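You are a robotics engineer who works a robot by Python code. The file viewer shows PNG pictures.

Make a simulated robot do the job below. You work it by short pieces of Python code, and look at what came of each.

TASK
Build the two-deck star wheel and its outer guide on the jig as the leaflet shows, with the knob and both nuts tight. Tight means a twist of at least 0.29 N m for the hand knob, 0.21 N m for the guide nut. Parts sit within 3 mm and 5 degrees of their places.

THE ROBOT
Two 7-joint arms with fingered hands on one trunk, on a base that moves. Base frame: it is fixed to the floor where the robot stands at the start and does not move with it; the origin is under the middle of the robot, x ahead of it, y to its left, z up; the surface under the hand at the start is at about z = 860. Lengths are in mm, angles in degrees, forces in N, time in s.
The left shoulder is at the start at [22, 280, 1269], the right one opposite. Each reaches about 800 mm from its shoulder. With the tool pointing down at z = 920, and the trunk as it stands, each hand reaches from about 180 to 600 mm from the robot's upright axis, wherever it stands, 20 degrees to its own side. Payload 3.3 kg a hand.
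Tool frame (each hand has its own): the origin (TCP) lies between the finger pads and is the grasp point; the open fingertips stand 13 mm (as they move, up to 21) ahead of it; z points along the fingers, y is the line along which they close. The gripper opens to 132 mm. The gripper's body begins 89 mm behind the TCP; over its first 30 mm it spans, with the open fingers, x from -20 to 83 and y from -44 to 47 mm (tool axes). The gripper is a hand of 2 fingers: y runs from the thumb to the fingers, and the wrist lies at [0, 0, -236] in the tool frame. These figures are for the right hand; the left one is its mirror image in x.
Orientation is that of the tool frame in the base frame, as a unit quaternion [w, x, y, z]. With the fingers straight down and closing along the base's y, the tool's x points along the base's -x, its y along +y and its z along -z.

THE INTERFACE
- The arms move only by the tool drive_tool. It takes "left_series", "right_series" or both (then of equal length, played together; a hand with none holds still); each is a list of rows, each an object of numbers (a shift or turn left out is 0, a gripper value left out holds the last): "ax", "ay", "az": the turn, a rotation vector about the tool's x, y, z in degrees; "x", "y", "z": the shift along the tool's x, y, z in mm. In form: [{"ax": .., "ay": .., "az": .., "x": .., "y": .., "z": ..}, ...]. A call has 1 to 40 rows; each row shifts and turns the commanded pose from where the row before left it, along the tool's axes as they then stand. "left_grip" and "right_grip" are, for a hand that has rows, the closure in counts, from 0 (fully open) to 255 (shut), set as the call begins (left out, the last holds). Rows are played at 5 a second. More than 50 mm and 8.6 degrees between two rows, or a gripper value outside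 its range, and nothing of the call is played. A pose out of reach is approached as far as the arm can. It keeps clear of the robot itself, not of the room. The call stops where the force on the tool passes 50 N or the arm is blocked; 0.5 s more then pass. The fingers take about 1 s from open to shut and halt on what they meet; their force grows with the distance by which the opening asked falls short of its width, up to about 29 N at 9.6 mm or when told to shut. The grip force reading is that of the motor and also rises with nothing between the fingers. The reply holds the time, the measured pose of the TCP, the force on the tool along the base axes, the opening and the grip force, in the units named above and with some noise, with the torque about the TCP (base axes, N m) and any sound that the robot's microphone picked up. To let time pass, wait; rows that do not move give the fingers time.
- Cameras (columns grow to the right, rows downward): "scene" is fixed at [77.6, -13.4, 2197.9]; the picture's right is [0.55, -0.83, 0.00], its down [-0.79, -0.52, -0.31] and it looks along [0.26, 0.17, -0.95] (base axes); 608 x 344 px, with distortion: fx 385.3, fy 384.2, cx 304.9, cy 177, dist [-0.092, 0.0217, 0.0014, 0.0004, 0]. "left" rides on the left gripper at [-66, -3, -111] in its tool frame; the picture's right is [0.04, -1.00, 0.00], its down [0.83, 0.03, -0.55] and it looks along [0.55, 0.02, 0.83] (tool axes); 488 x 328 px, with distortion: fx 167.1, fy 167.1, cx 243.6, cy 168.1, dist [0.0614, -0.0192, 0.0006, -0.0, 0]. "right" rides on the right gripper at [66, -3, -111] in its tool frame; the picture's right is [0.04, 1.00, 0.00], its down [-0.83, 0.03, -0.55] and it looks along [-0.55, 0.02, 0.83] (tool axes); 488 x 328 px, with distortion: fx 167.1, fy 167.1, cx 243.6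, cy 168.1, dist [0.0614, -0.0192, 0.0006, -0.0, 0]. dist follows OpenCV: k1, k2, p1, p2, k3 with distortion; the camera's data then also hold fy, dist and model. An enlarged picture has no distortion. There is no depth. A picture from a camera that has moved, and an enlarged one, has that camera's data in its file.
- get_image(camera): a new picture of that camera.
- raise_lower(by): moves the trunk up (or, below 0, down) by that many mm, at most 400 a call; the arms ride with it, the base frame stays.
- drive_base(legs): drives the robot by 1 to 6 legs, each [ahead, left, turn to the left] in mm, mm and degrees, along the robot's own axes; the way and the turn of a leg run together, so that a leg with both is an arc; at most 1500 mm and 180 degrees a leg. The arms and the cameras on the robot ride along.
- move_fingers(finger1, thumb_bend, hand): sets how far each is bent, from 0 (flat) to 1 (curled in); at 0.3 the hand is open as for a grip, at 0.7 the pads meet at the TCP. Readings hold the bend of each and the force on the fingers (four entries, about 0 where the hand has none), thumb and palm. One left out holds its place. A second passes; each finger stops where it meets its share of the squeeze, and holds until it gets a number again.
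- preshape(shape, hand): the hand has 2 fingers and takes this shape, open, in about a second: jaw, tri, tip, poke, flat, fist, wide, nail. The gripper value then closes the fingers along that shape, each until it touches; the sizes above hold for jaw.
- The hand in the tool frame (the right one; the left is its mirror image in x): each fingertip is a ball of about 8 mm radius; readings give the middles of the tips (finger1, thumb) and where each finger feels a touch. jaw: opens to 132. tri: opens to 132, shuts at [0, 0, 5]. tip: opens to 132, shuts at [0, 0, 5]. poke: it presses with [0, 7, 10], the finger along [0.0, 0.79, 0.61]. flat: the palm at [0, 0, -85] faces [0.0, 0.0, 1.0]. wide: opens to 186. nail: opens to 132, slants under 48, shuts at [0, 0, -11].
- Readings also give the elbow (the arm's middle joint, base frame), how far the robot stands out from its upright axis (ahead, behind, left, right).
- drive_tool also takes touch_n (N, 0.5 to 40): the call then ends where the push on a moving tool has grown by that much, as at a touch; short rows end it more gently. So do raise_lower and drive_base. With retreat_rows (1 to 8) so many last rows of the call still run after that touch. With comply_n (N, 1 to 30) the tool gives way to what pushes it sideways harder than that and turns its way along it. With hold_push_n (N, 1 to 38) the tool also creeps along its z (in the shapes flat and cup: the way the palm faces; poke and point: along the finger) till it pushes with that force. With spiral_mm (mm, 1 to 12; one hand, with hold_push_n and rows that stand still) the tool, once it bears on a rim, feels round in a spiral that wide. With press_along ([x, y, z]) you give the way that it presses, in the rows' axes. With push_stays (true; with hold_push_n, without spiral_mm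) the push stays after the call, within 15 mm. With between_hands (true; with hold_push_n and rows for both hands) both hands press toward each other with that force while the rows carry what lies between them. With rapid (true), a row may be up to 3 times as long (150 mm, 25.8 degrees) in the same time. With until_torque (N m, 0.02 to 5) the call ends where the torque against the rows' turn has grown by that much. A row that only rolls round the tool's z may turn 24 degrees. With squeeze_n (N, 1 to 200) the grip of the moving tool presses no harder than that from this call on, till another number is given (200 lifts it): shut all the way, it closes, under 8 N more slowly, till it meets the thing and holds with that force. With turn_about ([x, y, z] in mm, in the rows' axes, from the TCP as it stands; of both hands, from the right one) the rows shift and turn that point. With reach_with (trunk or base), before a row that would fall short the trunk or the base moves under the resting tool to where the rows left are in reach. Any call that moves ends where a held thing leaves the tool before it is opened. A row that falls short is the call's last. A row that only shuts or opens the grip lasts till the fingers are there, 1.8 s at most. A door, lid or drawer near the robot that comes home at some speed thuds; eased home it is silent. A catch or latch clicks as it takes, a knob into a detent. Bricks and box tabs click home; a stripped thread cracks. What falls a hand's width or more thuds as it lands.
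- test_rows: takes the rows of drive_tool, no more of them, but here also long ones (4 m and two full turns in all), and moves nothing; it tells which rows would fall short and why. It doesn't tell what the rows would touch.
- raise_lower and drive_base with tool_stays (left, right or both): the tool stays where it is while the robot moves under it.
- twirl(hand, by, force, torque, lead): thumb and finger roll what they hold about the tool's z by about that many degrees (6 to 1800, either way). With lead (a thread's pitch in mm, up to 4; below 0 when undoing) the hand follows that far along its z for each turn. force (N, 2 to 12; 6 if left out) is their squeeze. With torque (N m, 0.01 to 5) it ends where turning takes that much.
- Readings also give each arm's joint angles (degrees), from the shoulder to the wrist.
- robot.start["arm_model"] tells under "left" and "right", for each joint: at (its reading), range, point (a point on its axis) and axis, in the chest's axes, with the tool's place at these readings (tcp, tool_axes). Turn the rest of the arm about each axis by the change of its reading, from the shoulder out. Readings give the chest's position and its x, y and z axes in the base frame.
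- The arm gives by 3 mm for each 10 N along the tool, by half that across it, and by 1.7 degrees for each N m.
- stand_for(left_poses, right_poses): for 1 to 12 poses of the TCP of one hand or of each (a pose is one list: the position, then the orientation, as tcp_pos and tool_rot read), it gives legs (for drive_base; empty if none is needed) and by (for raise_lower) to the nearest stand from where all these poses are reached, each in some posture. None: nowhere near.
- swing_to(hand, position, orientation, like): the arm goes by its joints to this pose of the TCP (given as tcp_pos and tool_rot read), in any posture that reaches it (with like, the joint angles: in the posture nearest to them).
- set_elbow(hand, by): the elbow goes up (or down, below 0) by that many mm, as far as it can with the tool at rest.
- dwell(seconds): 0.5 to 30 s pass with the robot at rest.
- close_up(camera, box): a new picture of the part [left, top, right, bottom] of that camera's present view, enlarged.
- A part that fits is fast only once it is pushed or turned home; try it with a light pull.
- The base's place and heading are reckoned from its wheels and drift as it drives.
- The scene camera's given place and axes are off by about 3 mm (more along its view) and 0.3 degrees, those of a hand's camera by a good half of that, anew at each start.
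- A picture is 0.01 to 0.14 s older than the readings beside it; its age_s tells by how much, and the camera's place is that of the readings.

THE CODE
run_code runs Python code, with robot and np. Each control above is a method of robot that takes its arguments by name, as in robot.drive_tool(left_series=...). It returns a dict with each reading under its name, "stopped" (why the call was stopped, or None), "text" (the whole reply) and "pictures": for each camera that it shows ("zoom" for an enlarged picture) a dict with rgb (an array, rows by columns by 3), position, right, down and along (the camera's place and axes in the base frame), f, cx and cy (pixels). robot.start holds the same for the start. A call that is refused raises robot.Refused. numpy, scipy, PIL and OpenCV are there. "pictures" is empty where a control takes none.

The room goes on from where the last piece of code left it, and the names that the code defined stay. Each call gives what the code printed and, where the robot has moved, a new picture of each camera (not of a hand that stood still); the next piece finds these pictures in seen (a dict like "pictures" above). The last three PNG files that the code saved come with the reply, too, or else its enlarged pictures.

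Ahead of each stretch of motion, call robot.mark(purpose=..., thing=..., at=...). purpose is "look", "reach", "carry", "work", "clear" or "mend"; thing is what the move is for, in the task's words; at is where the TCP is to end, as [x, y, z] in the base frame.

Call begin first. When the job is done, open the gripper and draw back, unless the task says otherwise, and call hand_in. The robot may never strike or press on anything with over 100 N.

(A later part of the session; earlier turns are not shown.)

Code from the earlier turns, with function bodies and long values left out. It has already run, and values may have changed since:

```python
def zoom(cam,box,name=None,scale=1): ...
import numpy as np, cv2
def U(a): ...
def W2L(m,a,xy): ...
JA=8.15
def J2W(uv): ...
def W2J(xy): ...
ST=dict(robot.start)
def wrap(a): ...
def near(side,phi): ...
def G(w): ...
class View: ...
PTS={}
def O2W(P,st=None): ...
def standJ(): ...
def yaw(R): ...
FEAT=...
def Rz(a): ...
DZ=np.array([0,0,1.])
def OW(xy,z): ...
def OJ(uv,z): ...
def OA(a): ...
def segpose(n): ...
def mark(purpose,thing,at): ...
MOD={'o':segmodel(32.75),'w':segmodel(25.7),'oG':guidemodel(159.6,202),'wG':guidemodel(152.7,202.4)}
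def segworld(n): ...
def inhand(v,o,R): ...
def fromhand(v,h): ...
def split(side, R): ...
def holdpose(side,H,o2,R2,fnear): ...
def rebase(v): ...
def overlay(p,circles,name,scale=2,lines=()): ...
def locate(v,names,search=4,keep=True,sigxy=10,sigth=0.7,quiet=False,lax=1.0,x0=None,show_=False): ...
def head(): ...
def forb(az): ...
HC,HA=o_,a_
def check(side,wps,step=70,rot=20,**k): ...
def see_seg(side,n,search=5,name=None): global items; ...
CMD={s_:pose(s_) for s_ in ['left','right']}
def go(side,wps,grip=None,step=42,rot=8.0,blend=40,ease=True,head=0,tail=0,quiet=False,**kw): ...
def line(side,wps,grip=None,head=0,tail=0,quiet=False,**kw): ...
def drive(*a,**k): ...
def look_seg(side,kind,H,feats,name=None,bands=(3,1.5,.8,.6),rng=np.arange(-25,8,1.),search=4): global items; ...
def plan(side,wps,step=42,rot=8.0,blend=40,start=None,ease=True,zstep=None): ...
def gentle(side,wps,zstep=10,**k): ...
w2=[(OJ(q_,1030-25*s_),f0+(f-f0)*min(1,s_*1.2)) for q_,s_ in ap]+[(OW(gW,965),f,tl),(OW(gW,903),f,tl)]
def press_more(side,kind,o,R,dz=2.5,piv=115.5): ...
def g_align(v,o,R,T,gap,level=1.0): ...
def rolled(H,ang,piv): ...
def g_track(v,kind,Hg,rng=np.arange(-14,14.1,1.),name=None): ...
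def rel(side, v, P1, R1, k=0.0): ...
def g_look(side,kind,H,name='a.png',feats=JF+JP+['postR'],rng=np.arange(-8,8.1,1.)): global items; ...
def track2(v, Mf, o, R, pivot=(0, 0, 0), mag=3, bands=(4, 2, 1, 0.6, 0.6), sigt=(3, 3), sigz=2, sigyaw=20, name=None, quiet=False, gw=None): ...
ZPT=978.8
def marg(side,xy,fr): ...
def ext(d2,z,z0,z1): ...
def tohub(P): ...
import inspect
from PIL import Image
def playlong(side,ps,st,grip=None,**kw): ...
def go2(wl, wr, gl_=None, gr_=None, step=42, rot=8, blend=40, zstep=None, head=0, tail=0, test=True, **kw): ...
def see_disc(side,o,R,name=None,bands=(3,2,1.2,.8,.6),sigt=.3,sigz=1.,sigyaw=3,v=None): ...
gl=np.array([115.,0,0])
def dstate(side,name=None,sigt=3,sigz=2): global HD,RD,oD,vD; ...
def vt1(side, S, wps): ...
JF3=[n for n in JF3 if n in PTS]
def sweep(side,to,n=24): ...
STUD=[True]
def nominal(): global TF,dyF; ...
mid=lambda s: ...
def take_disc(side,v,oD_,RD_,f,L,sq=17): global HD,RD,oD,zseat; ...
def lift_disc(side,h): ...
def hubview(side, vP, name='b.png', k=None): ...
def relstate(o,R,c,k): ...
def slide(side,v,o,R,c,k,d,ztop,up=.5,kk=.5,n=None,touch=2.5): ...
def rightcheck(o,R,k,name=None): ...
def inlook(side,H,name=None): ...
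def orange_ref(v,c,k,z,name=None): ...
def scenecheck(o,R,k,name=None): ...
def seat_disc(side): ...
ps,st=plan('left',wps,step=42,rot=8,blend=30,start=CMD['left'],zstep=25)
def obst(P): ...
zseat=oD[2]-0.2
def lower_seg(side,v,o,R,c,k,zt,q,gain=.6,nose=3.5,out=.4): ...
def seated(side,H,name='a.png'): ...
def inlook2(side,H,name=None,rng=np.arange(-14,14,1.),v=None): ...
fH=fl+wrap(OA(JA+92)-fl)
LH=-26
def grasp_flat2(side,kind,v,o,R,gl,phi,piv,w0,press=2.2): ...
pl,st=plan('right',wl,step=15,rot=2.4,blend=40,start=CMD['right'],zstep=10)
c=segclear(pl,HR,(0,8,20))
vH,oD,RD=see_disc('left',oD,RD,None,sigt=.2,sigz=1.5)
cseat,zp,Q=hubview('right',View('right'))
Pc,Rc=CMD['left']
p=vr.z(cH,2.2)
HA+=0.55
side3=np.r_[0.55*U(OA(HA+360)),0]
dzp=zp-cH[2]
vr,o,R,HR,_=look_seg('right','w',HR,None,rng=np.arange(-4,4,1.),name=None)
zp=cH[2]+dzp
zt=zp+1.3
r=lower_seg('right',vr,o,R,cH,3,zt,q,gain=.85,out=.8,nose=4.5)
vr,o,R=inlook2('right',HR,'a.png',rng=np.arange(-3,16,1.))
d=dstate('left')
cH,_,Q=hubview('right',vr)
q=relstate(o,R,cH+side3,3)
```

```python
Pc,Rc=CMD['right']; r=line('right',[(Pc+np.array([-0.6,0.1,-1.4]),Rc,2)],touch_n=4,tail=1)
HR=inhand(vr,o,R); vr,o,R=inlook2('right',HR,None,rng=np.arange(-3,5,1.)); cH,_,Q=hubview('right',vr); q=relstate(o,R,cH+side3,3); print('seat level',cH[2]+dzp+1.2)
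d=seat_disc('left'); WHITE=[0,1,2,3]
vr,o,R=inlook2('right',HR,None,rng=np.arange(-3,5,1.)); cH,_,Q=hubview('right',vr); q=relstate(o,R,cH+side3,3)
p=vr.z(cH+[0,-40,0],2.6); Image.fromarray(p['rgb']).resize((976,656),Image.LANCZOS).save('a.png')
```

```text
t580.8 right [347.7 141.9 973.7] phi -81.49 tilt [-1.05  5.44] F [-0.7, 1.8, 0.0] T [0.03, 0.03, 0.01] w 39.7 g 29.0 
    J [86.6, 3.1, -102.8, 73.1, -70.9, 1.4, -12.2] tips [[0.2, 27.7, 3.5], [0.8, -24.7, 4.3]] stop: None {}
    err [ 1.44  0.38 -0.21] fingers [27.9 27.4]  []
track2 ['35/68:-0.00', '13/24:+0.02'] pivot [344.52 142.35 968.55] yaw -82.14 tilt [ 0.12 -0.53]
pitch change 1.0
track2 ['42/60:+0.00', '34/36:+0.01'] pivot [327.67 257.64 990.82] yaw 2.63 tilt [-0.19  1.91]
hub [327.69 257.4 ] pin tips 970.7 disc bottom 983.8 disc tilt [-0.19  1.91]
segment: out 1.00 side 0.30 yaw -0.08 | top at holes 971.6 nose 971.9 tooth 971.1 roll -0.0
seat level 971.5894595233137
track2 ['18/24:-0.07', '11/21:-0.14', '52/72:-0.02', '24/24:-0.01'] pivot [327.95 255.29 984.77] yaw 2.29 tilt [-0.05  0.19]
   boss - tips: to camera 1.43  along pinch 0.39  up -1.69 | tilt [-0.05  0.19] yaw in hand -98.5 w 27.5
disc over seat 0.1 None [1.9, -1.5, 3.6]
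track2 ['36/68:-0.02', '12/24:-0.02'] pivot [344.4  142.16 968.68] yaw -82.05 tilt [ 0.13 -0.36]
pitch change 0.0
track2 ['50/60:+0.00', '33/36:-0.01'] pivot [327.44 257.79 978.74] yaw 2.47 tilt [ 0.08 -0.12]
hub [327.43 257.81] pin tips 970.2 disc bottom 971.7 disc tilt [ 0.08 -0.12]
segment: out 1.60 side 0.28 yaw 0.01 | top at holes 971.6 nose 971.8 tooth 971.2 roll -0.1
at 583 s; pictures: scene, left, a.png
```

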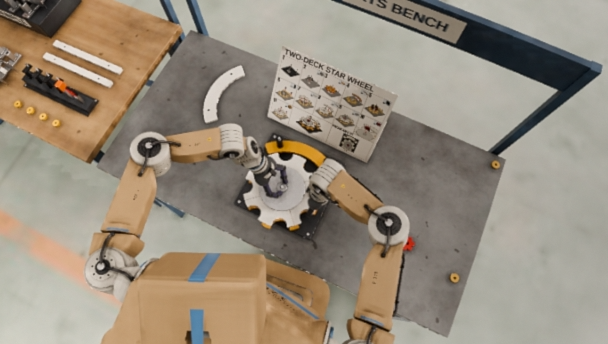

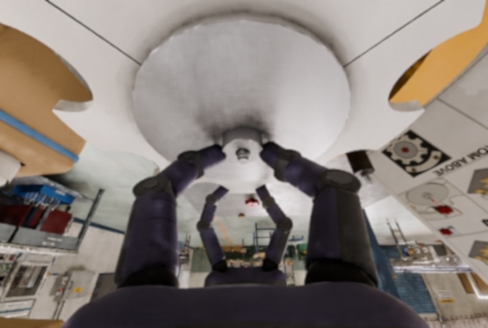

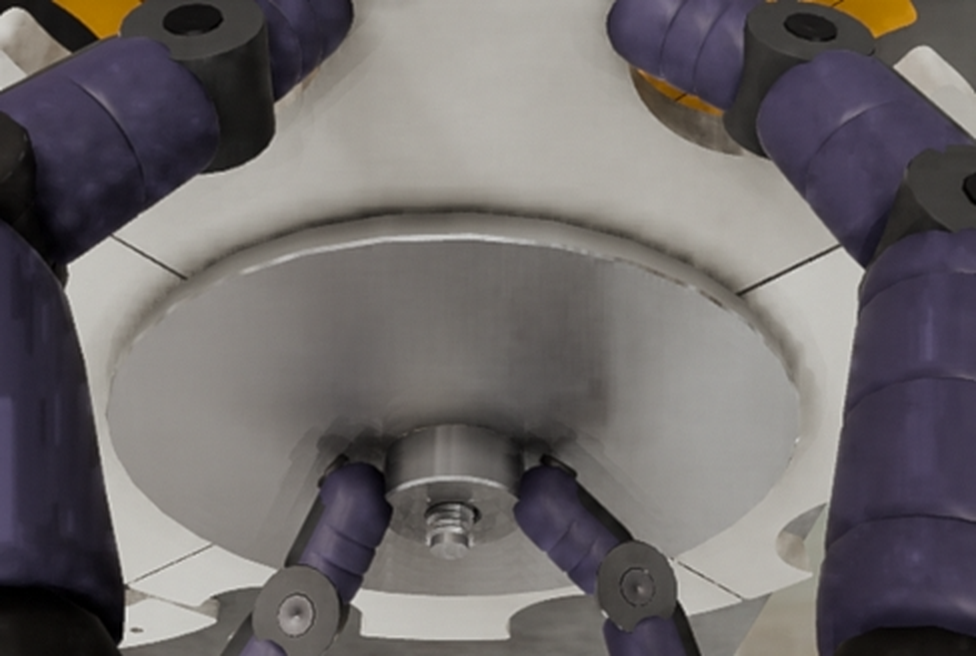

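```python
m,a=segpose('wG'); aG=a-JA; da=2.8; glG=np.r_[177.6*U(da),0]; gG=W2J(m+W2L(np.zeros(2),-a,glG[:2]-[157.6,0])); print(gG,aG)
eG=glG[:2]
for S in [(-345,100,-28),(-345,60,-28),(-345,60,-34),(-345,100,-35),(-345,130,-35),(-345,30,-30)]:
    print(S,vt1('left',S,[(gG,915,aG+93,0),(gG,869,aG+93,0),(gG,950,aG+93,0),((230,260),1020,aG+50,0),((190,90),1020,95,0),(eG,1000,93,0),(eG,970,93,0),(eG+[15,-15],970,93,0)]))
KN=np.array([30,-459.]); N1=np.array([-9,-654.]); N2=np.array([452,-663.]); PR=np.array([156.4,-91.5]); PL=np.array([156.6,90.3])
def spin(S,uv,z,lo,hi,L=0):
    az=marg('right',W2L(np.array(S[:2],float),S[2],np.array(uv,float)),0)[1]; mid_=forb(az)+180+S[2]
    return [(uv,z+40,mid_,L)]+[(uv,z,mid_+m_,L) for m_ in(0,hi/2,hi,hi/2,0,lo/2,lo)]
for S in [(-345,-80,35),(-345,-100,32),(-345,-60,30),(-345,-130,38),(-345,-110,40)]:
    print(S,[(n,vt1('right',S,spin(S,uv,z,-110,110))[0][:22]) for n,uv,z in[('knob',KN,878),('hub',(0,0),1005),('nut1',N1,872),('PL',PL,982),('PR',PR,982)]])
```

```text
[268.55 439.33] 90.01204457525492
(-345, 100, -28) ('ok', -45, -40, 473)
(-345, 60, -28) ('ok', -41, -45, 484)
(-345, 60, -34) (' row 6 (row 6: joint 3, 5 at its end (1 is at the shoulder); short by 27.', -40, -53, 466)
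(-345, 100, -35) (' row 6 (row 6: joint 3, 5 at its end (1 is at the shoulder); short by 4.0', -44, -50, 451)
(-345, 130, -35) ('ok', -47, -47, 444)
(-345, 30, -30) (' row 6 (row 6: joint 3, 5 at its end (1 is at the shoulder); short by 9.0', -38, -51, 488)
(-345, -80, 35) [('knob', ': row 5, 6, 7, 8, 9 (r'), ('hub', 'ok'), ('nut1', ': row 5, 6, 7, 8, 9, 1'), ('PL', 'ok'), ('PR', 'ok')]
(-345, -100, 32) [('knob', ': row 6, 7 (row 6: joi'), ('hub', 'ok'), ('nut1', ': row 5, 6, 7, 8, 9, 1'), ('PL', ': row 7, 8, 9, 10, 11,'), ('PR', 'ok')]
(-345, -60, 30) [('knob', ': row 6, 7 (row 6: joi'), ('hub', 'ok'), ('nut1', ': row 5, 6, 7, 8, 9, 1'), ('PL', 'ok'), ('PR', 'ok')]
(-345, -130, 38) [('knob', ': row 5, 6, 7, 8 (row '), ('hub', 'ok'), ('nut1', ': row 4, 5, 6, 7, 8, 9'), ('PL', ': row 7, 8, 9, 10, 11,'), ('PR', 'ok')]
(-345, -110, 40) [('knob', ': row 5, 6, 7, 8, 9 (r'), ('hub', 'ok'), ('nut1', ': row 4, 5, 6, 7, 8, 9'), ('PL', 'ok'), ('PR', 'ok')]
at 583 s; pictures: scene
```

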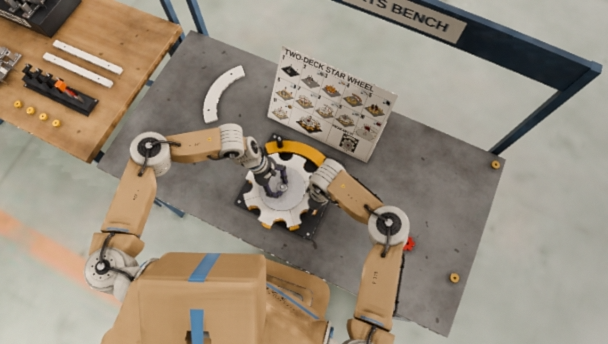

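```python
Pl,Rl=CMD['left']; fl,tl=split('left',Rl); Pr,Rr=CMD['right']; fr,tr=split('right',Rr)
wl=[(Pl+30*DZ,fl,tl),(Pl+50*DZ+np.r_[110*U(head()+90),0],fl+8,tl*.2)]; wr=[(Pr+30*DZ,fr,tr),(Pr+62*DZ+np.r_[25*U(head()-90),0],fr,tr)]
print(go2(wl,wr,step=36,blend=15,zstep=24,head=2,test='only'))
mark('clear','clamp disc and white segment',wl[-1][0])
r=go2(wl,wr,G(50),G(58),step=36,blend=15,zstep=24,head=2,squeeze_n=200)
S5=(-345,100,-28); print([tohub(p_[0]).round() for p_ in sweep('left',S5)[::6]],[tohub(p_[0]).round() for p_ in sweep('right',S5)[::6]])
mark('reach','white guide',OJ(gG,875))
r=drive(S5)
v=View('left'); items=[]; T,dy=locate(v,JF3,search=9,keep=False,sigxy=20,sigth=2); T,dy=locate(v,JF3,search=2.5,x0=v.x,keep=False,sigxy=20,sigth=2)
p=zoom('scene',(232,125,342,235),'a.png',2)
```

```text
(9, 'every row is in reach\nleft fingertips at the last pose, as now bent (base frame): [[279.0, 355.0, 1036.0], [319.0, 368.0, 1036.0]]\nright fingertips at the last pose, as now bent (base frame): [[326.0, 113.0, 1031.0], [378.0, 121.0, 1031.0]]')
t587.8 left [ 297.5  360.1 1039.8] phi 108.90 tilt [ 1.65 -4.98] F [-0.3, -0.3, -0.1] T [0.01, 0.02, -0.01] w 49.8 g 0.0 
    J [100.3, 18.6, -108.2, 88.0, -70.2, 11.5, -16.7] tips [[0.3, 32.8, 5.7], [-0.3, -33.9, 5.3]] stop: None {}
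    err [-1.4  -2.   -0.36] fingers [0.  0.1]  []
t587.8 right [ 352.9  115.8 1034.2] phi -81.49 tilt [-1.05  5.44] F [0.0, 0.7, -0.8] T [0.01, 0.02, 0.0] w 57.8 g 0.0 
    J [97.9, 8.8, -104.9, 84.5, -71.4, 9.4, -6.2] tips [[-0.4, 36.7, 5.0], [-0.4, -37.5, 4.9]] stop: None {}
    err [-1.11 -1.63 -1.6 ] fingers [0.1 0.1]  []
[array([ -16.,  107., 1040.]), array([  19.,   98., 1040.]), array([  53.,   84., 1040.]), array([  84.,   64., 1040.])] [array([   5., -142., 1034.]), array([   1., -152., 1034.]), array([  -5., -160., 1034.]), array([ -11., -168., 1034.])]
legs [[ 36.49 215.14 -34.63]]
stand [-341.88  101.4   -28.97] None t 590.0 [495.0, 310.0, 416.0, 362.0] []
located b3:0.00 stud:0.00 shift [ 3.64 -1.75 -0.   -0.   -0.   -0.67]
located b3:0.00 stud:0.00 shift [ 3.63 -1.77 -0.02 -0.   -0.   -0.66]
at 590 s; pictures: scene, right, left, a.png
```

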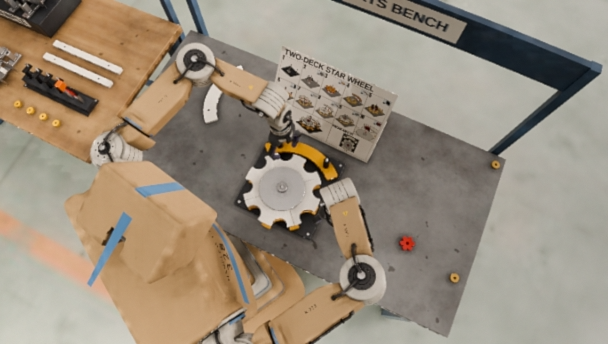

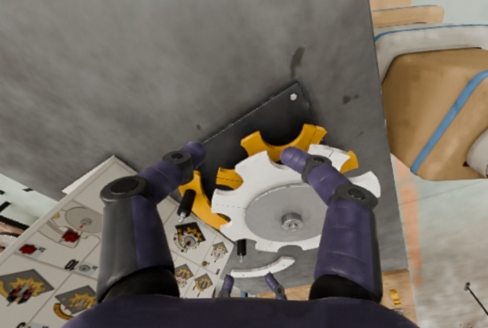

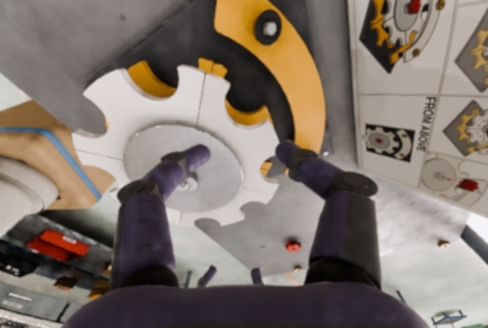

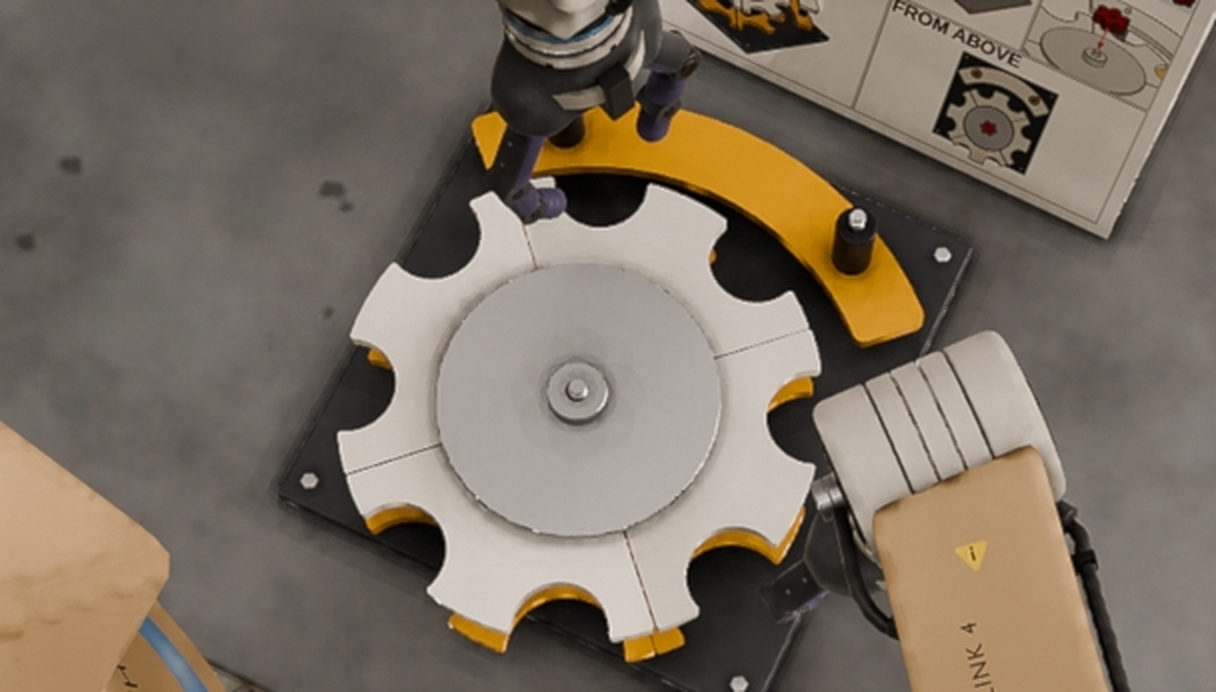

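```python
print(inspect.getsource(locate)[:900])
PTS['postL']=np.r_[J2W((156.6,90.3)),ZPT]; print(PTS['postR'],PTS['colR'],PTS['colL'],PTS['postL']); JF3=['b1','b2','b3','b4','stud','postR','postL']
items=[]; T,dy=locate(v,JF3,search=3,x0=v.x,keep=False,sigxy=20,sigth=2)
v2=View('right'); T2,dy2=locate(v2,JF3,search=5,x0=v.x,keep=False,sigxy=20,sigth=2); print(T(PTS['stud'])-T2(PTS['stud']),dy,dy2)
```

```text
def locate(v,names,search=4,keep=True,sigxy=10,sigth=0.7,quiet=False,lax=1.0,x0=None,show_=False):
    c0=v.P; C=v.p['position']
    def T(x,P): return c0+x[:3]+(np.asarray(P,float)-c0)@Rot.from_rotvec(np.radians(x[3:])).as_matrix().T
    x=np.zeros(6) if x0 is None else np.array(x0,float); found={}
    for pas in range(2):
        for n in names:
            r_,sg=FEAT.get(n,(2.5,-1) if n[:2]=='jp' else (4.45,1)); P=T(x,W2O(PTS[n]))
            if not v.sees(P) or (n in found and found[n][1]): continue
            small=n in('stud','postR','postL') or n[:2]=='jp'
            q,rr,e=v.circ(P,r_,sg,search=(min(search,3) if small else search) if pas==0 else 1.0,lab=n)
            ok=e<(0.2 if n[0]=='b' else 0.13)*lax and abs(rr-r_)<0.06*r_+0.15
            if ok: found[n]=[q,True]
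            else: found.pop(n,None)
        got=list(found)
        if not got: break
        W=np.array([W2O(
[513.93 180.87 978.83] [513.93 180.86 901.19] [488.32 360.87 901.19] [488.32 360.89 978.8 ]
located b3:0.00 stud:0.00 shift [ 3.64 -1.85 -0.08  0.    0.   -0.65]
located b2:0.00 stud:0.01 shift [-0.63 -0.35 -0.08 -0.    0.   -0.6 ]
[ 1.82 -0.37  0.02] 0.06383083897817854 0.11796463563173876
at 590 s; pictures: 5552_zoom.png, 5553_zoom.png, 5554_zoom.png
```

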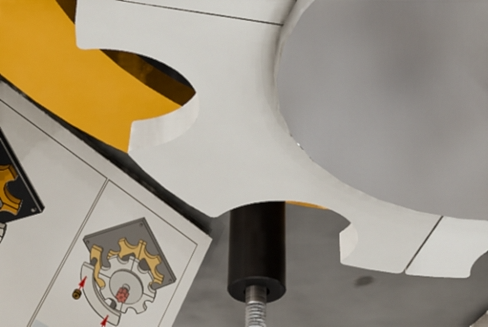

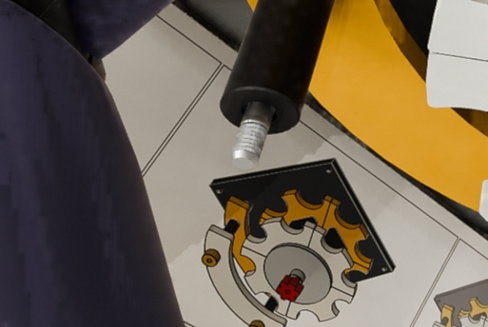

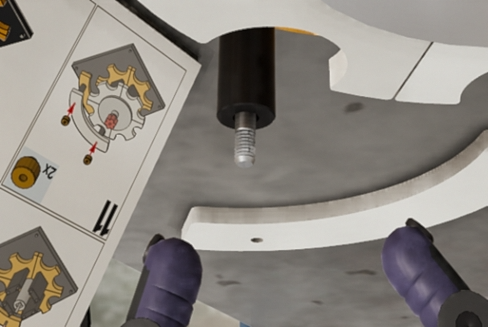

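```python
FEAT['postL']=FEAT['postR']; rebase(v); nominal(); print(standJ())
gl_seg=gl.copy(); da=2.8; gl=np.r_[177.6*U(da),0]
o,R=segworld('wG'); gp=o+R@gl; f0,t0=split('left',CMD['left'][1]); fG=f0+wrap(yaw(R)+da+90-f0); print(fG-f0)
wps=[(OJ((185,250),1010),f0+(fG-f0)*.6),(gp+np.r_[-15*U(OA(JA+40)),80],fG),(gp+38*DZ,fG)]
ck=check('left',wps+[(gp-3*DZ,fG)]); print(ck); assert ck[0]
r=go('left',wps,grip=G(62))
vl,o,R=see_seg('left','wG',search=7,name='a.png')
```

```text
[-345.96   98.64  -28.31]
117.96474761709071
(True, 'every row is in reach', 8)
t594.5 left [534.8 731.  909.2] phi -169.10 tilt [-0.01  0.11] F [-0.2, 0.3, 0.2] T [-0.01, -0.04, 0.01] w 61.7 g 0.0 
    J [80.0, 53.3, -117.4, 43.9, -59.4, 20.0, 28.5] tips [[-0.3, 38.9, 4.3], [-0.2, -38.9, 5.4]] stop: None {}
    err [-0.43  1.92 -0.12] fingers [0. 0.]  []
located wGa:0.02 wGb:0.01 shift [-1.3   1.06  0.5  -0.   -0.01  0.1 ]
track: inliers ['72/72', '57/70', '9/20', '56/70'] rms 0.076 off [-0.07 -0.05 -0.09 -0.38] pivot [542.27 733.83 871.34] yaw 98.35 tilt [-0.02 -0.34]
at 595 s; pictures: scene, left, a.png
```

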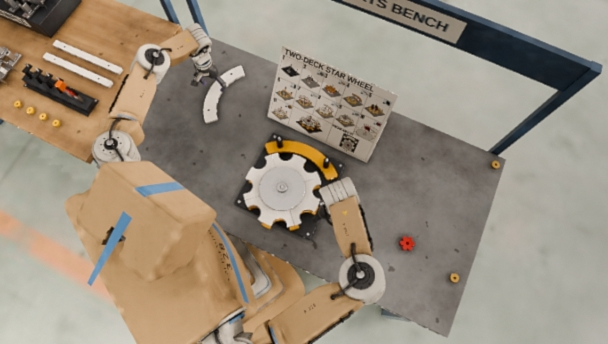

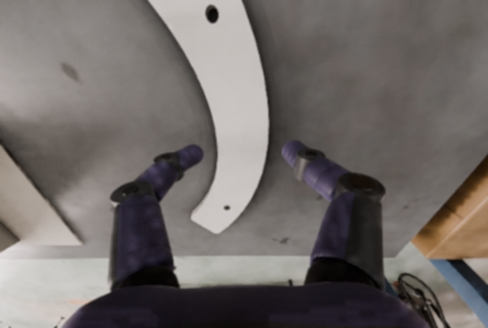

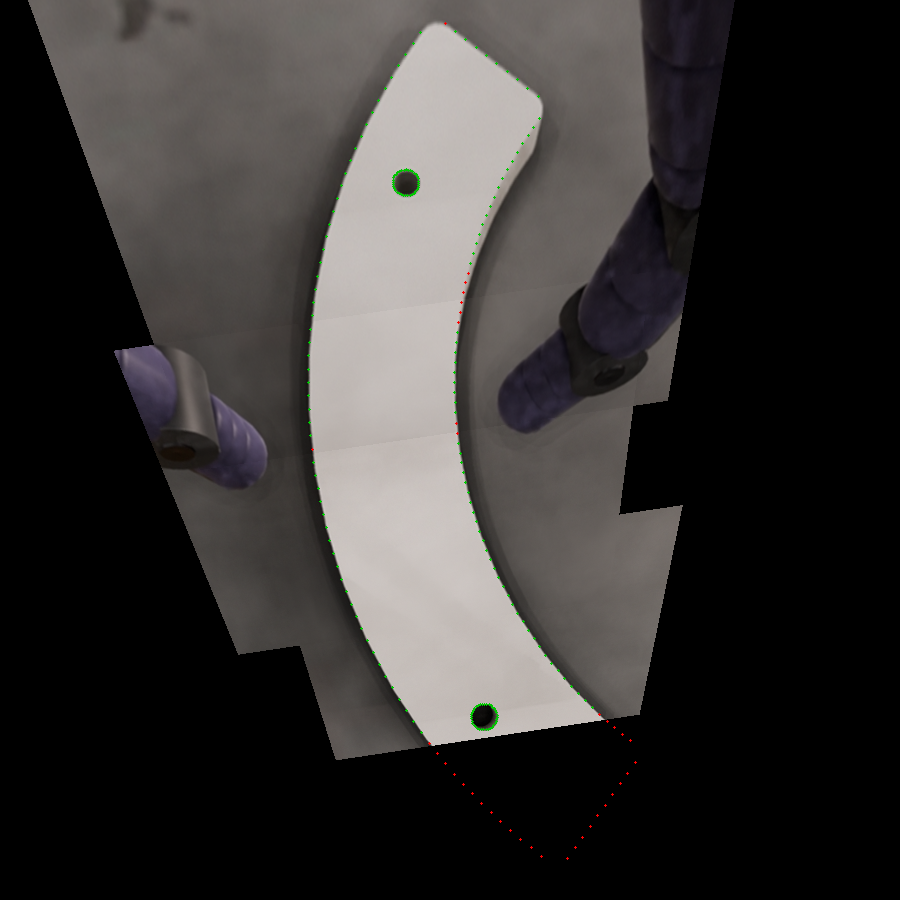

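```python
vl,o,R,HG=grasp_flat2('left','wG',vl,o,R,gl,near('left',yaw(R)+da+90),(180,0,0),62)
gz=(HG[0]+HG[1]@gl)[2]
if gz>3.0: vl,o,R,HG=press_more('left','wG',o,R,dz=min(2.5,gz-1.5),piv=177.6)
gz=(HG[0]+HG[1]@gl)[2]; assert gz<3.4
mark('carry','white guide',OJ(eG,974))
Pc,Rc=CMD['left']; f0,t0=split('left',Rc)
r=gentle('left',[(Pc+45*DZ,f0,t0)],zstep=8,step=16,rot=2.4)
vl=View('left'); o,R,HG=g_track(vl,'wG',HG,name='a.png')
```

```text
t597.4 left [534.9 727.6 873.9] phi -168.64 tilt [-0.08 -0.35] F [2.1, 0.2, 3.9] T [-0.12, -0.09, 0.03] w 62.0 g 0.1 
    J [73.0, 48.2, -118.1, 34.8, -54.2, 24.7, 29.0] tips [[-0.3, 38.9, 4.3], [-0.2, -38.9, 5.4]] stop: None {}
    err [ 0.83 -2.38  4.59] fingers [3.7 0. ]  ['a touch in row 8; it went on from row 9']
track: inliers ['51/72', '56/70', '10/20', '56/70'] rms 0.058 off [ 0.01 -0.07 -0.18 -0.34] pivot [542.97 733.11 870.36] yaw 98.32 tilt [-0.1  -0.11]
grip point in tool [-0.06 -1.59  3.84]
t599.5 left [534.2 729.9 874.8] phi -168.64 tilt [-0.21 -0.25] F [0.5, -0.5, 4.7] T [-0.06, -0.03, -0.01] w 44.7 g 29.2 
    J [72.8, 47.9, -118.2, 34.3, -54.1, 25.1, 29.0] tips [[0.0, 31.5, 4.1], [0.0, -26.9, 3.3]] stop: None {}
    err [-0.47  0.82  2.01] fingers [29.2 27.7] [-0.11, -0.26, 5.49] []
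[[-0.3, 27.0, 4.9], [0.0, -22.7, 3.8]]
track: inliers ['55/72', '54/70', '9/20', '55/70'] rms 0.070 off [-0.   -0.07 -0.17 -0.34] pivot [543.   731.08 871.61] yaw 98.50 tilt [ 0.03 -0.3 ]
grip point [0.24 2.15 2.75]
t602.2 left [533.9 728.8 919. ] phi -168.64 tilt [-0.24  0.09] F [0.2, 0.3, -1.2] T [0.02, 0.0, 0.05] w 44.7 g 28.9 
    J [81.4, 55.1, -115.2, 46.8, -61.9, 17.5, 28.7] tips [[0.0, 31.5, 4.1], [0.0, -26.9, 3.3]] stop: None {}
    err [-0.39 -0.44  0.04] fingers [27.  26.9]  []
roll 2.0
track: inliers ['53/72', '42/70', '10/20', '53/70'] rms 0.073 off [ 0.02 -0.09 -0.39 -0.39] pivot [534.17 725.78 915.78] yaw 98.48 tilt [ 1.55 -0.38]
grip [0.3  2.06 2.83] [1.2  0.56]
at 602 s; pictures: scene, left, a.png
```

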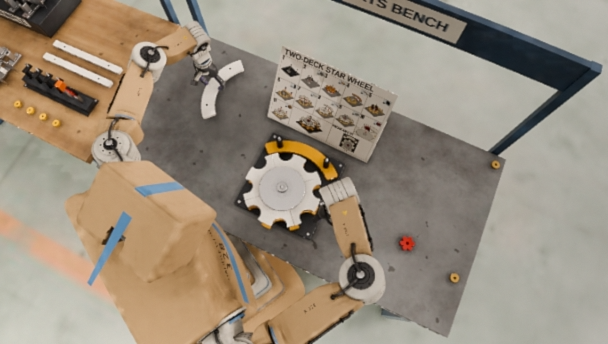

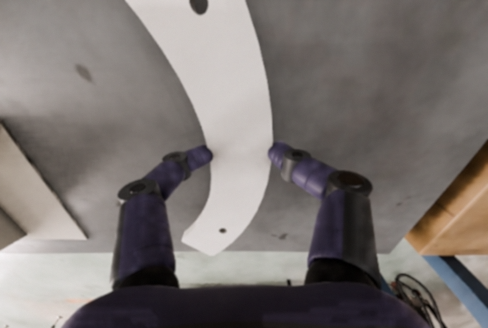

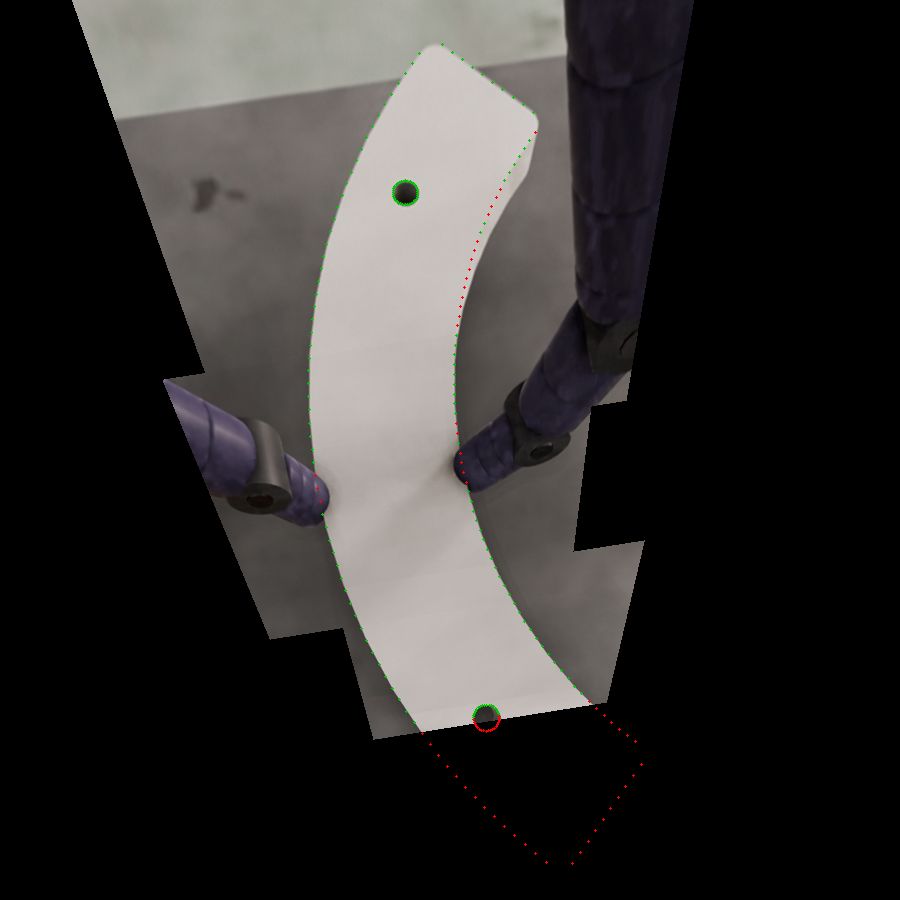

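```python
GP=np.array([[*(r_*U(t)),z] for r_ in(152.7,165,177,190,202.4) for t in np.linspace(-46.5,46.5,48) for z in(0,-10)])
def leaf(P):
    q=W2J(O2W(P)[...,:2]); n=np.array([-165,207.])/np.hypot(165,207); dpl=(q[...,0]-255)*n[0]+(P[...,2]-861)*n[1]
    return np.maximum(np.maximum(dpl,np.abs(q[...,1]-2)-215),np.maximum(P[...,2]-1028,255-q[...,0]))
def gclear(ps,H,rolls=(-6,0,6)):
    out={}
    for a_ in rolls:
        Hr_=rolled(H,a_,gl)
        for P_,R_ in ps:
            W=P_+(Hr_[0]+GP@Hr_[1].T)@R_.T; S_=tohub(W); D=obst(S_); D['leaflet']=leaf(W); D['disc']=ext(np.hypot(S_[:,0],S_[:,1])-76.3,S_[:,2],971.4,977.4)
            for k,d in D.items(): out[k]=min(out.get(k,999),round(float(d.min()),1))
    return out
f0,t0=split('left',CMD['left'][1])
gpose=lambda du,dv,z:holdpose('left',HG,OJ((du,dv),z),Rz(OA(JA)),f0)
Pe,fe,te=gpose(0,300,945); print(fe-f0,te)
w1=[(OJ((225,385),935),f0+(fe-f0)*.5,te*.5),(Pe,fe,te)]
ps,st=plan('left',w1,step=14,rot=2.4,blend=40,start=CMD['left'],zstep=8); c=gclear(ps,HG); print(len(ps),c); assert min(c.values())>12
w2=[gpose(0,280,1005),gpose(0,0,1003)]; print(check('left',w1+w2+[gpose(0,0,968)]))
r=playlong('left',ps,st)
vl=View('left'); o,R,HG=g_track(vl,'wG',HG,name=None)
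```

```text
-90.27077086239908 [-0.56  1.2 ]
40 {'guide': 10.6, 'deck': 79.8, 'block': 139.1, 'hub': 185.9, 'post': 51.1, 'plate': 13.7, 'white': 78.6, 'leaflet': 15.4, 'disc': 132.8}
Traceback (most recent call last):
  File "code283", line 17, in <module>
    ps,st=plan('left',w1,step=14,rot=2.4,blend=40,start=CMD['left'],zstep=8); c=gclear(ps,HG); print(len(ps),c); assert min(c.values())>12
                                                                                                                        ^^^^^^^^^^^^^^^^^^
AssertionError
at 602 s; pictures: none, as the robot has not moved
```

```python
Pe,fe,te=gpose(0,315,955)
w1=[(OJ((222,392),938),f0+(fe-f0)*.5,te*.5),(Pe,fe,te)]
ps,st=plan('left',w1,step=14,rot=2.45,blend=40,start=CMD['left'],zstep=8); c=gclear(ps,HG); print(len(ps),c); assert min(c.values())>12
w2=[gpose(0,285,1005),gpose(0,0,1003)]; ck=check('left',w1+w2+[gpose(0,0,968)]); print(ck); assert ck[0]
r=playlong('left',ps,st)
vl=View('left'); o,R,HG=g_track(vl,'wG',HG,name=None)
```

```text
39 {'guide': 25.8, 'deck': 92.5, 'block': 149.5, 'hub': 197.2, 'post': 65.7, 'plate': 13.8, 'white': 89.2, 'leaflet': 21.5, 'disc': 143.3}
(True, 'every row is in reach', 10)
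t611.2 left [462.7 604.9 957.6] phi 100.88 tilt [-0.35 -1.5 ] F [-0.1, 0.5, -0.8] T [0.03, -0.03, 0.0] w 44.7 g 29.3 
    J [93.0, 61.9, -117.2, 93.7, -64.0, 0.8, -27.6] tips [[0.0, 31.5, 4.1], [0.0, -26.9, 3.3]] stop: None {}
    err [-0.81  2.55 -0.21] fingers [26.9 26.9]  []
roll 1.0
track: inliers ['52/72', '56/70', '9/20', '53/70'] rms 0.070 off [ 0.03 -0.05 -0.02 -0.36] pivot [461.08 603.6  954.02] yaw 8.07 tilt [ 0.11 -0.68]
grip [0.31 2.06 3.13] [2.14 0.62]
at 611 s; pictures: scene, left, 5592_zoom.png, 5593_zoom.png, 5594_zoom.png
```

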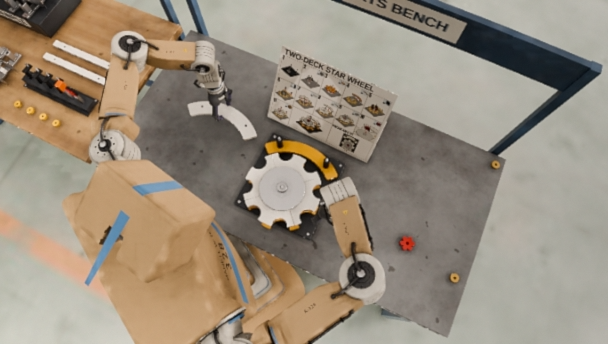

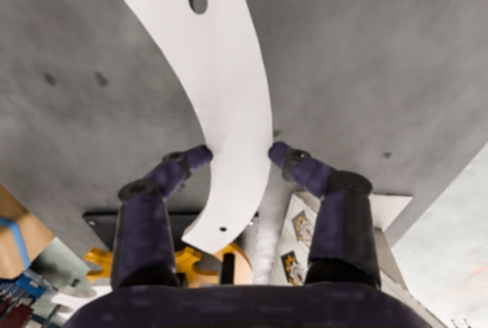

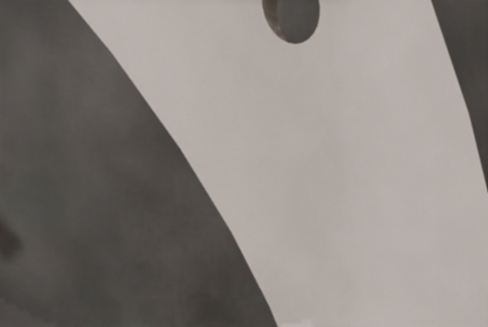

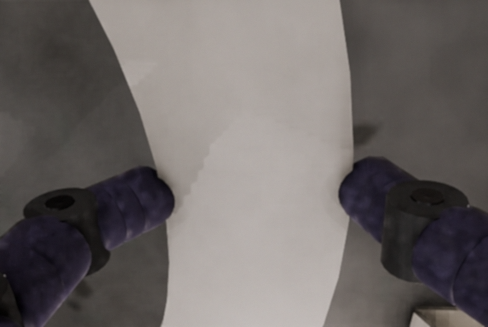

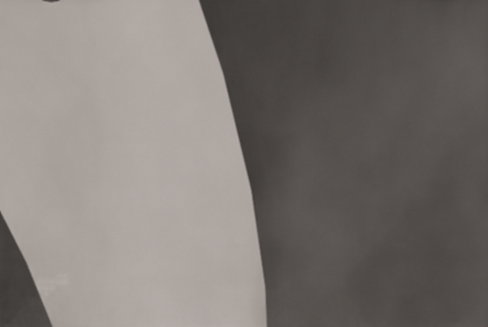

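```python
f0,t0=split('left',CMD['left'][1])
w2=[gpose(0,300,1004),gpose(0,200,1004)]
ps,st=plan('left',w2,step=11,rot=2,blend=30,start=CMD['left'],zstep=7); c=gclear(ps,HG,(-3,0,4)); print(len(ps),c); assert min(c.values())>6
r=playlong('left',ps,st)
vl=View('left'); o,R,HG=g_track(vl,'wG',HG,name=None,rng=np.arange(-4,4.1,1.))
assert (HG[0]+HG[1]@gl)[2]<3.55
w3=[gpose(0,30,1002),gpose(0,0,999)]
ps,st=plan('left',w3,step=11,rot=2,blend=20,start=CMD['left'],zstep=7); c=gclear(ps,HG,(-2,0,3)); print(len(ps),c); assert min(c.values())>4
r=playlong('left',ps,st)
vl,o,R,HG,T=g_look('left','wG',HG,feats=JF3,rng=np.arange(-4,4.1,1.)); ZPOST=ZPT; P1,R1,dd=g_align(vl,o,R,T,3)
```

```text
18 {'guide': 29.2, 'deck': 74.4, 'block': 74.6, 'hub': 118.4, 'post': 5.2, 'plate': 61.4, 'white': 17.4, 'leaflet': 98.3, 'disc': 63.8}
Traceback (most recent call last):
  File "code285", line 3, in <module>
    ps,st=plan('left',w2,step=11,rot=2,blend=30,start=CMD['left'],zstep=7); c=gclear(ps,HG,(-3,0,4)); print(len(ps),c); assert min(c.values())>6
                                                                                                                               ^^^^^^^^^^^^^^^^^
AssertionError
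at 611 s; pictures: none, as the robot has not moved
```

```python
w2=[gpose(0,305,1011),gpose(0,200,1011)]
ps,st=plan('left',w2,step=11,rot=2,blend=25,start=CMD['left'],zstep=7); c=gclear(ps,HG,(-3,0,4)); print(len(ps),c); assert min(c.values())>8
r=playlong('left',ps,st)
vl=View('left'); o,R,HG=g_track(vl,'wG',HG,name=None,rng=np.arange(-4,4.1,1.))
assert (HG[0]+HG[1]@gl)[2]<3.6
w3=[gpose(0,30,1008),gpose(0,0,1001)]
ps,st=plan('left',w3,step=11,rot=2,blend=20,start=CMD['left'],zstep=7); c=gclear(ps,HG,(-2,0,3)); print(len(ps),c); assert min(c.values())>5
r=playlong('left',ps,st)
vl,o,R,HG,T=g_look('left','wG',HG,feats=JF3,rng=np.arange(-4,4.1,1.)); ZPOST=ZPT; P1,R1,dd=g_align(vl,o,R,T,3)
```

```text
19 {'guide': 29.3, 'deck': 81.3, 'block': 77.1, 'hub': 119.5, 'post': 12.2, 'plate': 61.5, 'white': 23.5, 'leaflet': 98.4, 'disc': 65.1}
t615.5 left [ 479.7  487.  1014.2] phi 100.97 tilt [-0.05 -2.04] F [-1.4, 0.2, -1.0] T [0.02, -0.02, 0.01] w 44.7 g 29.5 
    J [96.9, 45.5, -109.3, 92.4, -73.3, 4.7, -12.2] tips [[0.0, 31.5, 4.1], [0.0, -26.9, 3.3]] stop: None {}
    err [-0.23 -1.59  0.11] fingers [26.9 26.9]  []
roll 1.0
track: inliers ['52/72', '54/70', '0/20', '52/70'] rms 0.071 off [ 0.05 -0.02  0.   -0.39] pivot [ 478.07  487.08 1010.89] yaw 8.11 tilt [-0.05 -0.5 ]
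grip [0.33 2.02 3.13] [2.48 0.56]
21 {'guide': 71.7, 'deck': 76.9, 'block': 49.0, 'hub': 86.8, 'post': 7.0, 'plate': 110.9, 'white': 19.8, 'leaflet': 133.8, 'disc': 33.5}
t620.7 left [ 510.4  290.  1003.7] phi 101.45 tilt [ 0.27 -2.74] F [-0.5, 1.0, -1.4] T [-0.01, -0.03, 0.01] w 44.7 g 28.8 
    J [91.5, 3.2, -113.2, 45.3, -71.2, 17.8, -13.5] tips [[0.0, 31.5, 4.1], [0.0, -26.9, 3.3]] stop: None {}
    err [ 1.94 -0.67 -0.4 ] fingers [27.  27.1]  []
roll 1.0
track: inliers ['52/72', '55/70', '10/20', '52/70'] rms 0.071 off [ 0.04 -0.04 -0.42 -0.43] pivot [ 508.77  289.22 1000.67] yaw 8.50 tilt [-0.11 -0.79]
grip [0.32 1.95 2.98] [3.5  0.51]
located stud:0.00 shift [ 0.3  -0.49 -0.   -0.   -0.    0.01]
holes - posts [[3.52, 0.71, 10.45], [2.47, 0.72, 12.89]] turn -0.33
at 621 s; pictures: scene, left, a.png
```

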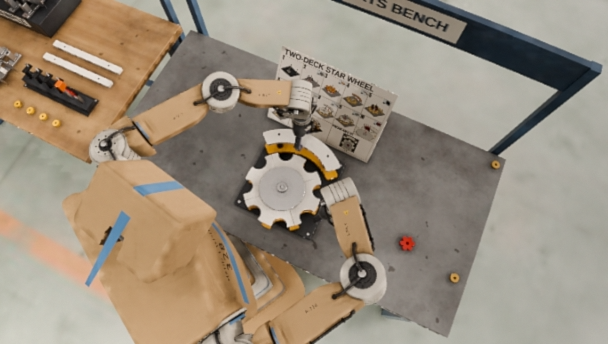

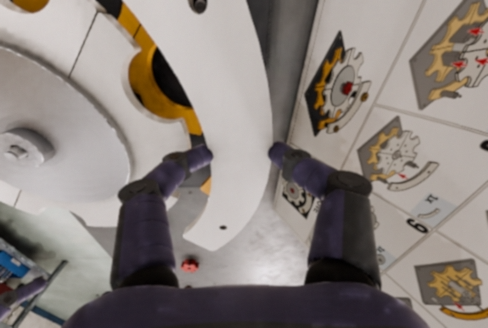

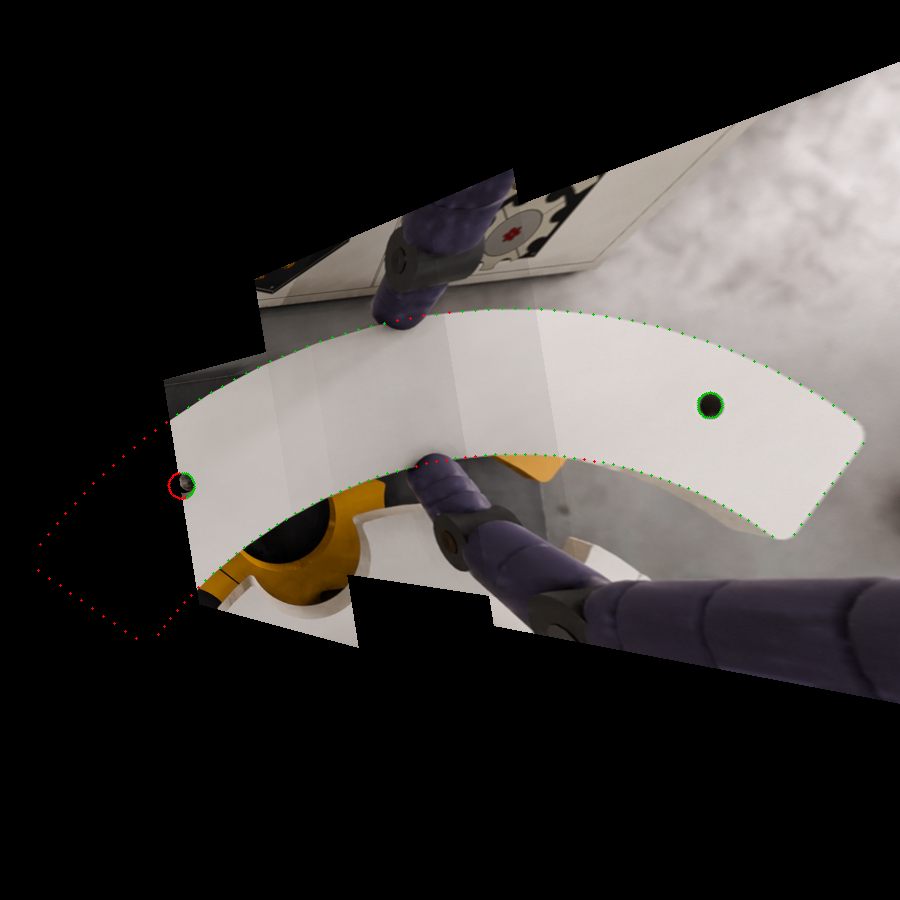

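```python
P1,R1,dd=g_align(vl,o,R,T,3.5); Pn,Rn=rel('left',vl,P1,R1,0.6)
r=line('left',[(Pn+3*DZ,Rn,2),(Pn,Rn,1)],tail=1)
def gcheck():
    global vl,o,R,HG,T
    vl,o,R,HG,T=g_look('left','wG',HG,feats=JF3,rng=np.arange(-3,3.1,1.),name=None); P1,R1,dd=g_align(vl,o,R,T,2)
    p=vl.z(T(PTS['postL'])-[0,10,0],5); overlay(p,[(T(PTS['postL']),3,(255,0,0)),(o+R@[157.6,91,0],4.47,(0,255,0)),(o+R@[157.6,91,-10],4.47,(0,255,255))],'a.png')
    v2=View('right'); T2,dy2=locate(v2,JF3,search=3,keep=False,sigxy=5,sigth=.3)
    o2,R2=track2(v2,lambda *a_:MOD['wG'],o,R,pivot=(157.6,-91,0),sigt=(.3,.3),sigz=1,sigyaw=.5,bands=(4,3,2,1.2,.8,.6),quiet=True); print('right camera:',end=' '); g_align(vl,o2,R2,T2,2)
    p=v2.z(T2(PTS['postR']),6); overlay(p,[(T2(PTS['postR']),3,(255,0,0)),(T2(PTS['postR'])-17.3*DZ,11.3,(255,0,0)),(o2+R2@[157.6,-91,0],4.47,(0,255,0))]+[(x,0,(0,255,255)) for x in o2+MOD['wG'][0]@R2.T],'b.png')
    return P1,R1,dd,p
P1,R1,dd,p2=gcheck()
```

```text
holes - posts [[3.52, 0.71, 10.45], [2.47, 0.72, 12.89]] turn -0.33
t621.7 left [505.7 289.  994.9] phi 100.99 tilt [-0.3  -3.61] F [-0.2, -0.3, -1.5] T [0.01, -0.04, -0.04] w 44.7 g 29.2 
    J [90.5, 4.3, -112.4, 46.8, -70.1, 17.0, -13.5] tips [[0.0, 31.5, 4.1], [0.0, -26.9, 3.3]] stop: None {}
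    err [-1.79 -0.47 -0.39] fingers [27. 27.]  []
roll 1.0
track: inliers ['51/72', '55/70', '10/20', '52/70'] rms 0.070 off [ 0.05 -0.03 -0.26 -0.44] pivot [504.43 288.4  992.54] yaw 8.02 tilt [ 0.43 -0.1 ]
grip [0.33 1.93 2.97] [3.67 0.6 ]
located stud:0.00 shift [-0.02 -0.83  0.01 -0.    0.    0.01]
holes - posts [[-1.45, 0.14, 3.6], [-0.97, 0.39, 4.1]] turn 0.16
located b2:0.18 stud:0.44 postR:0.25 shift [-1.84 -1.19  0.7   0.08 -0.05 -0.12]
right camera: holes - posts [[0.52, 3.0, 2.89], [0.04, 3.11, 3.24]] turn -0.14
at 622 s; pictures: scene, left, a.png, b.png
```

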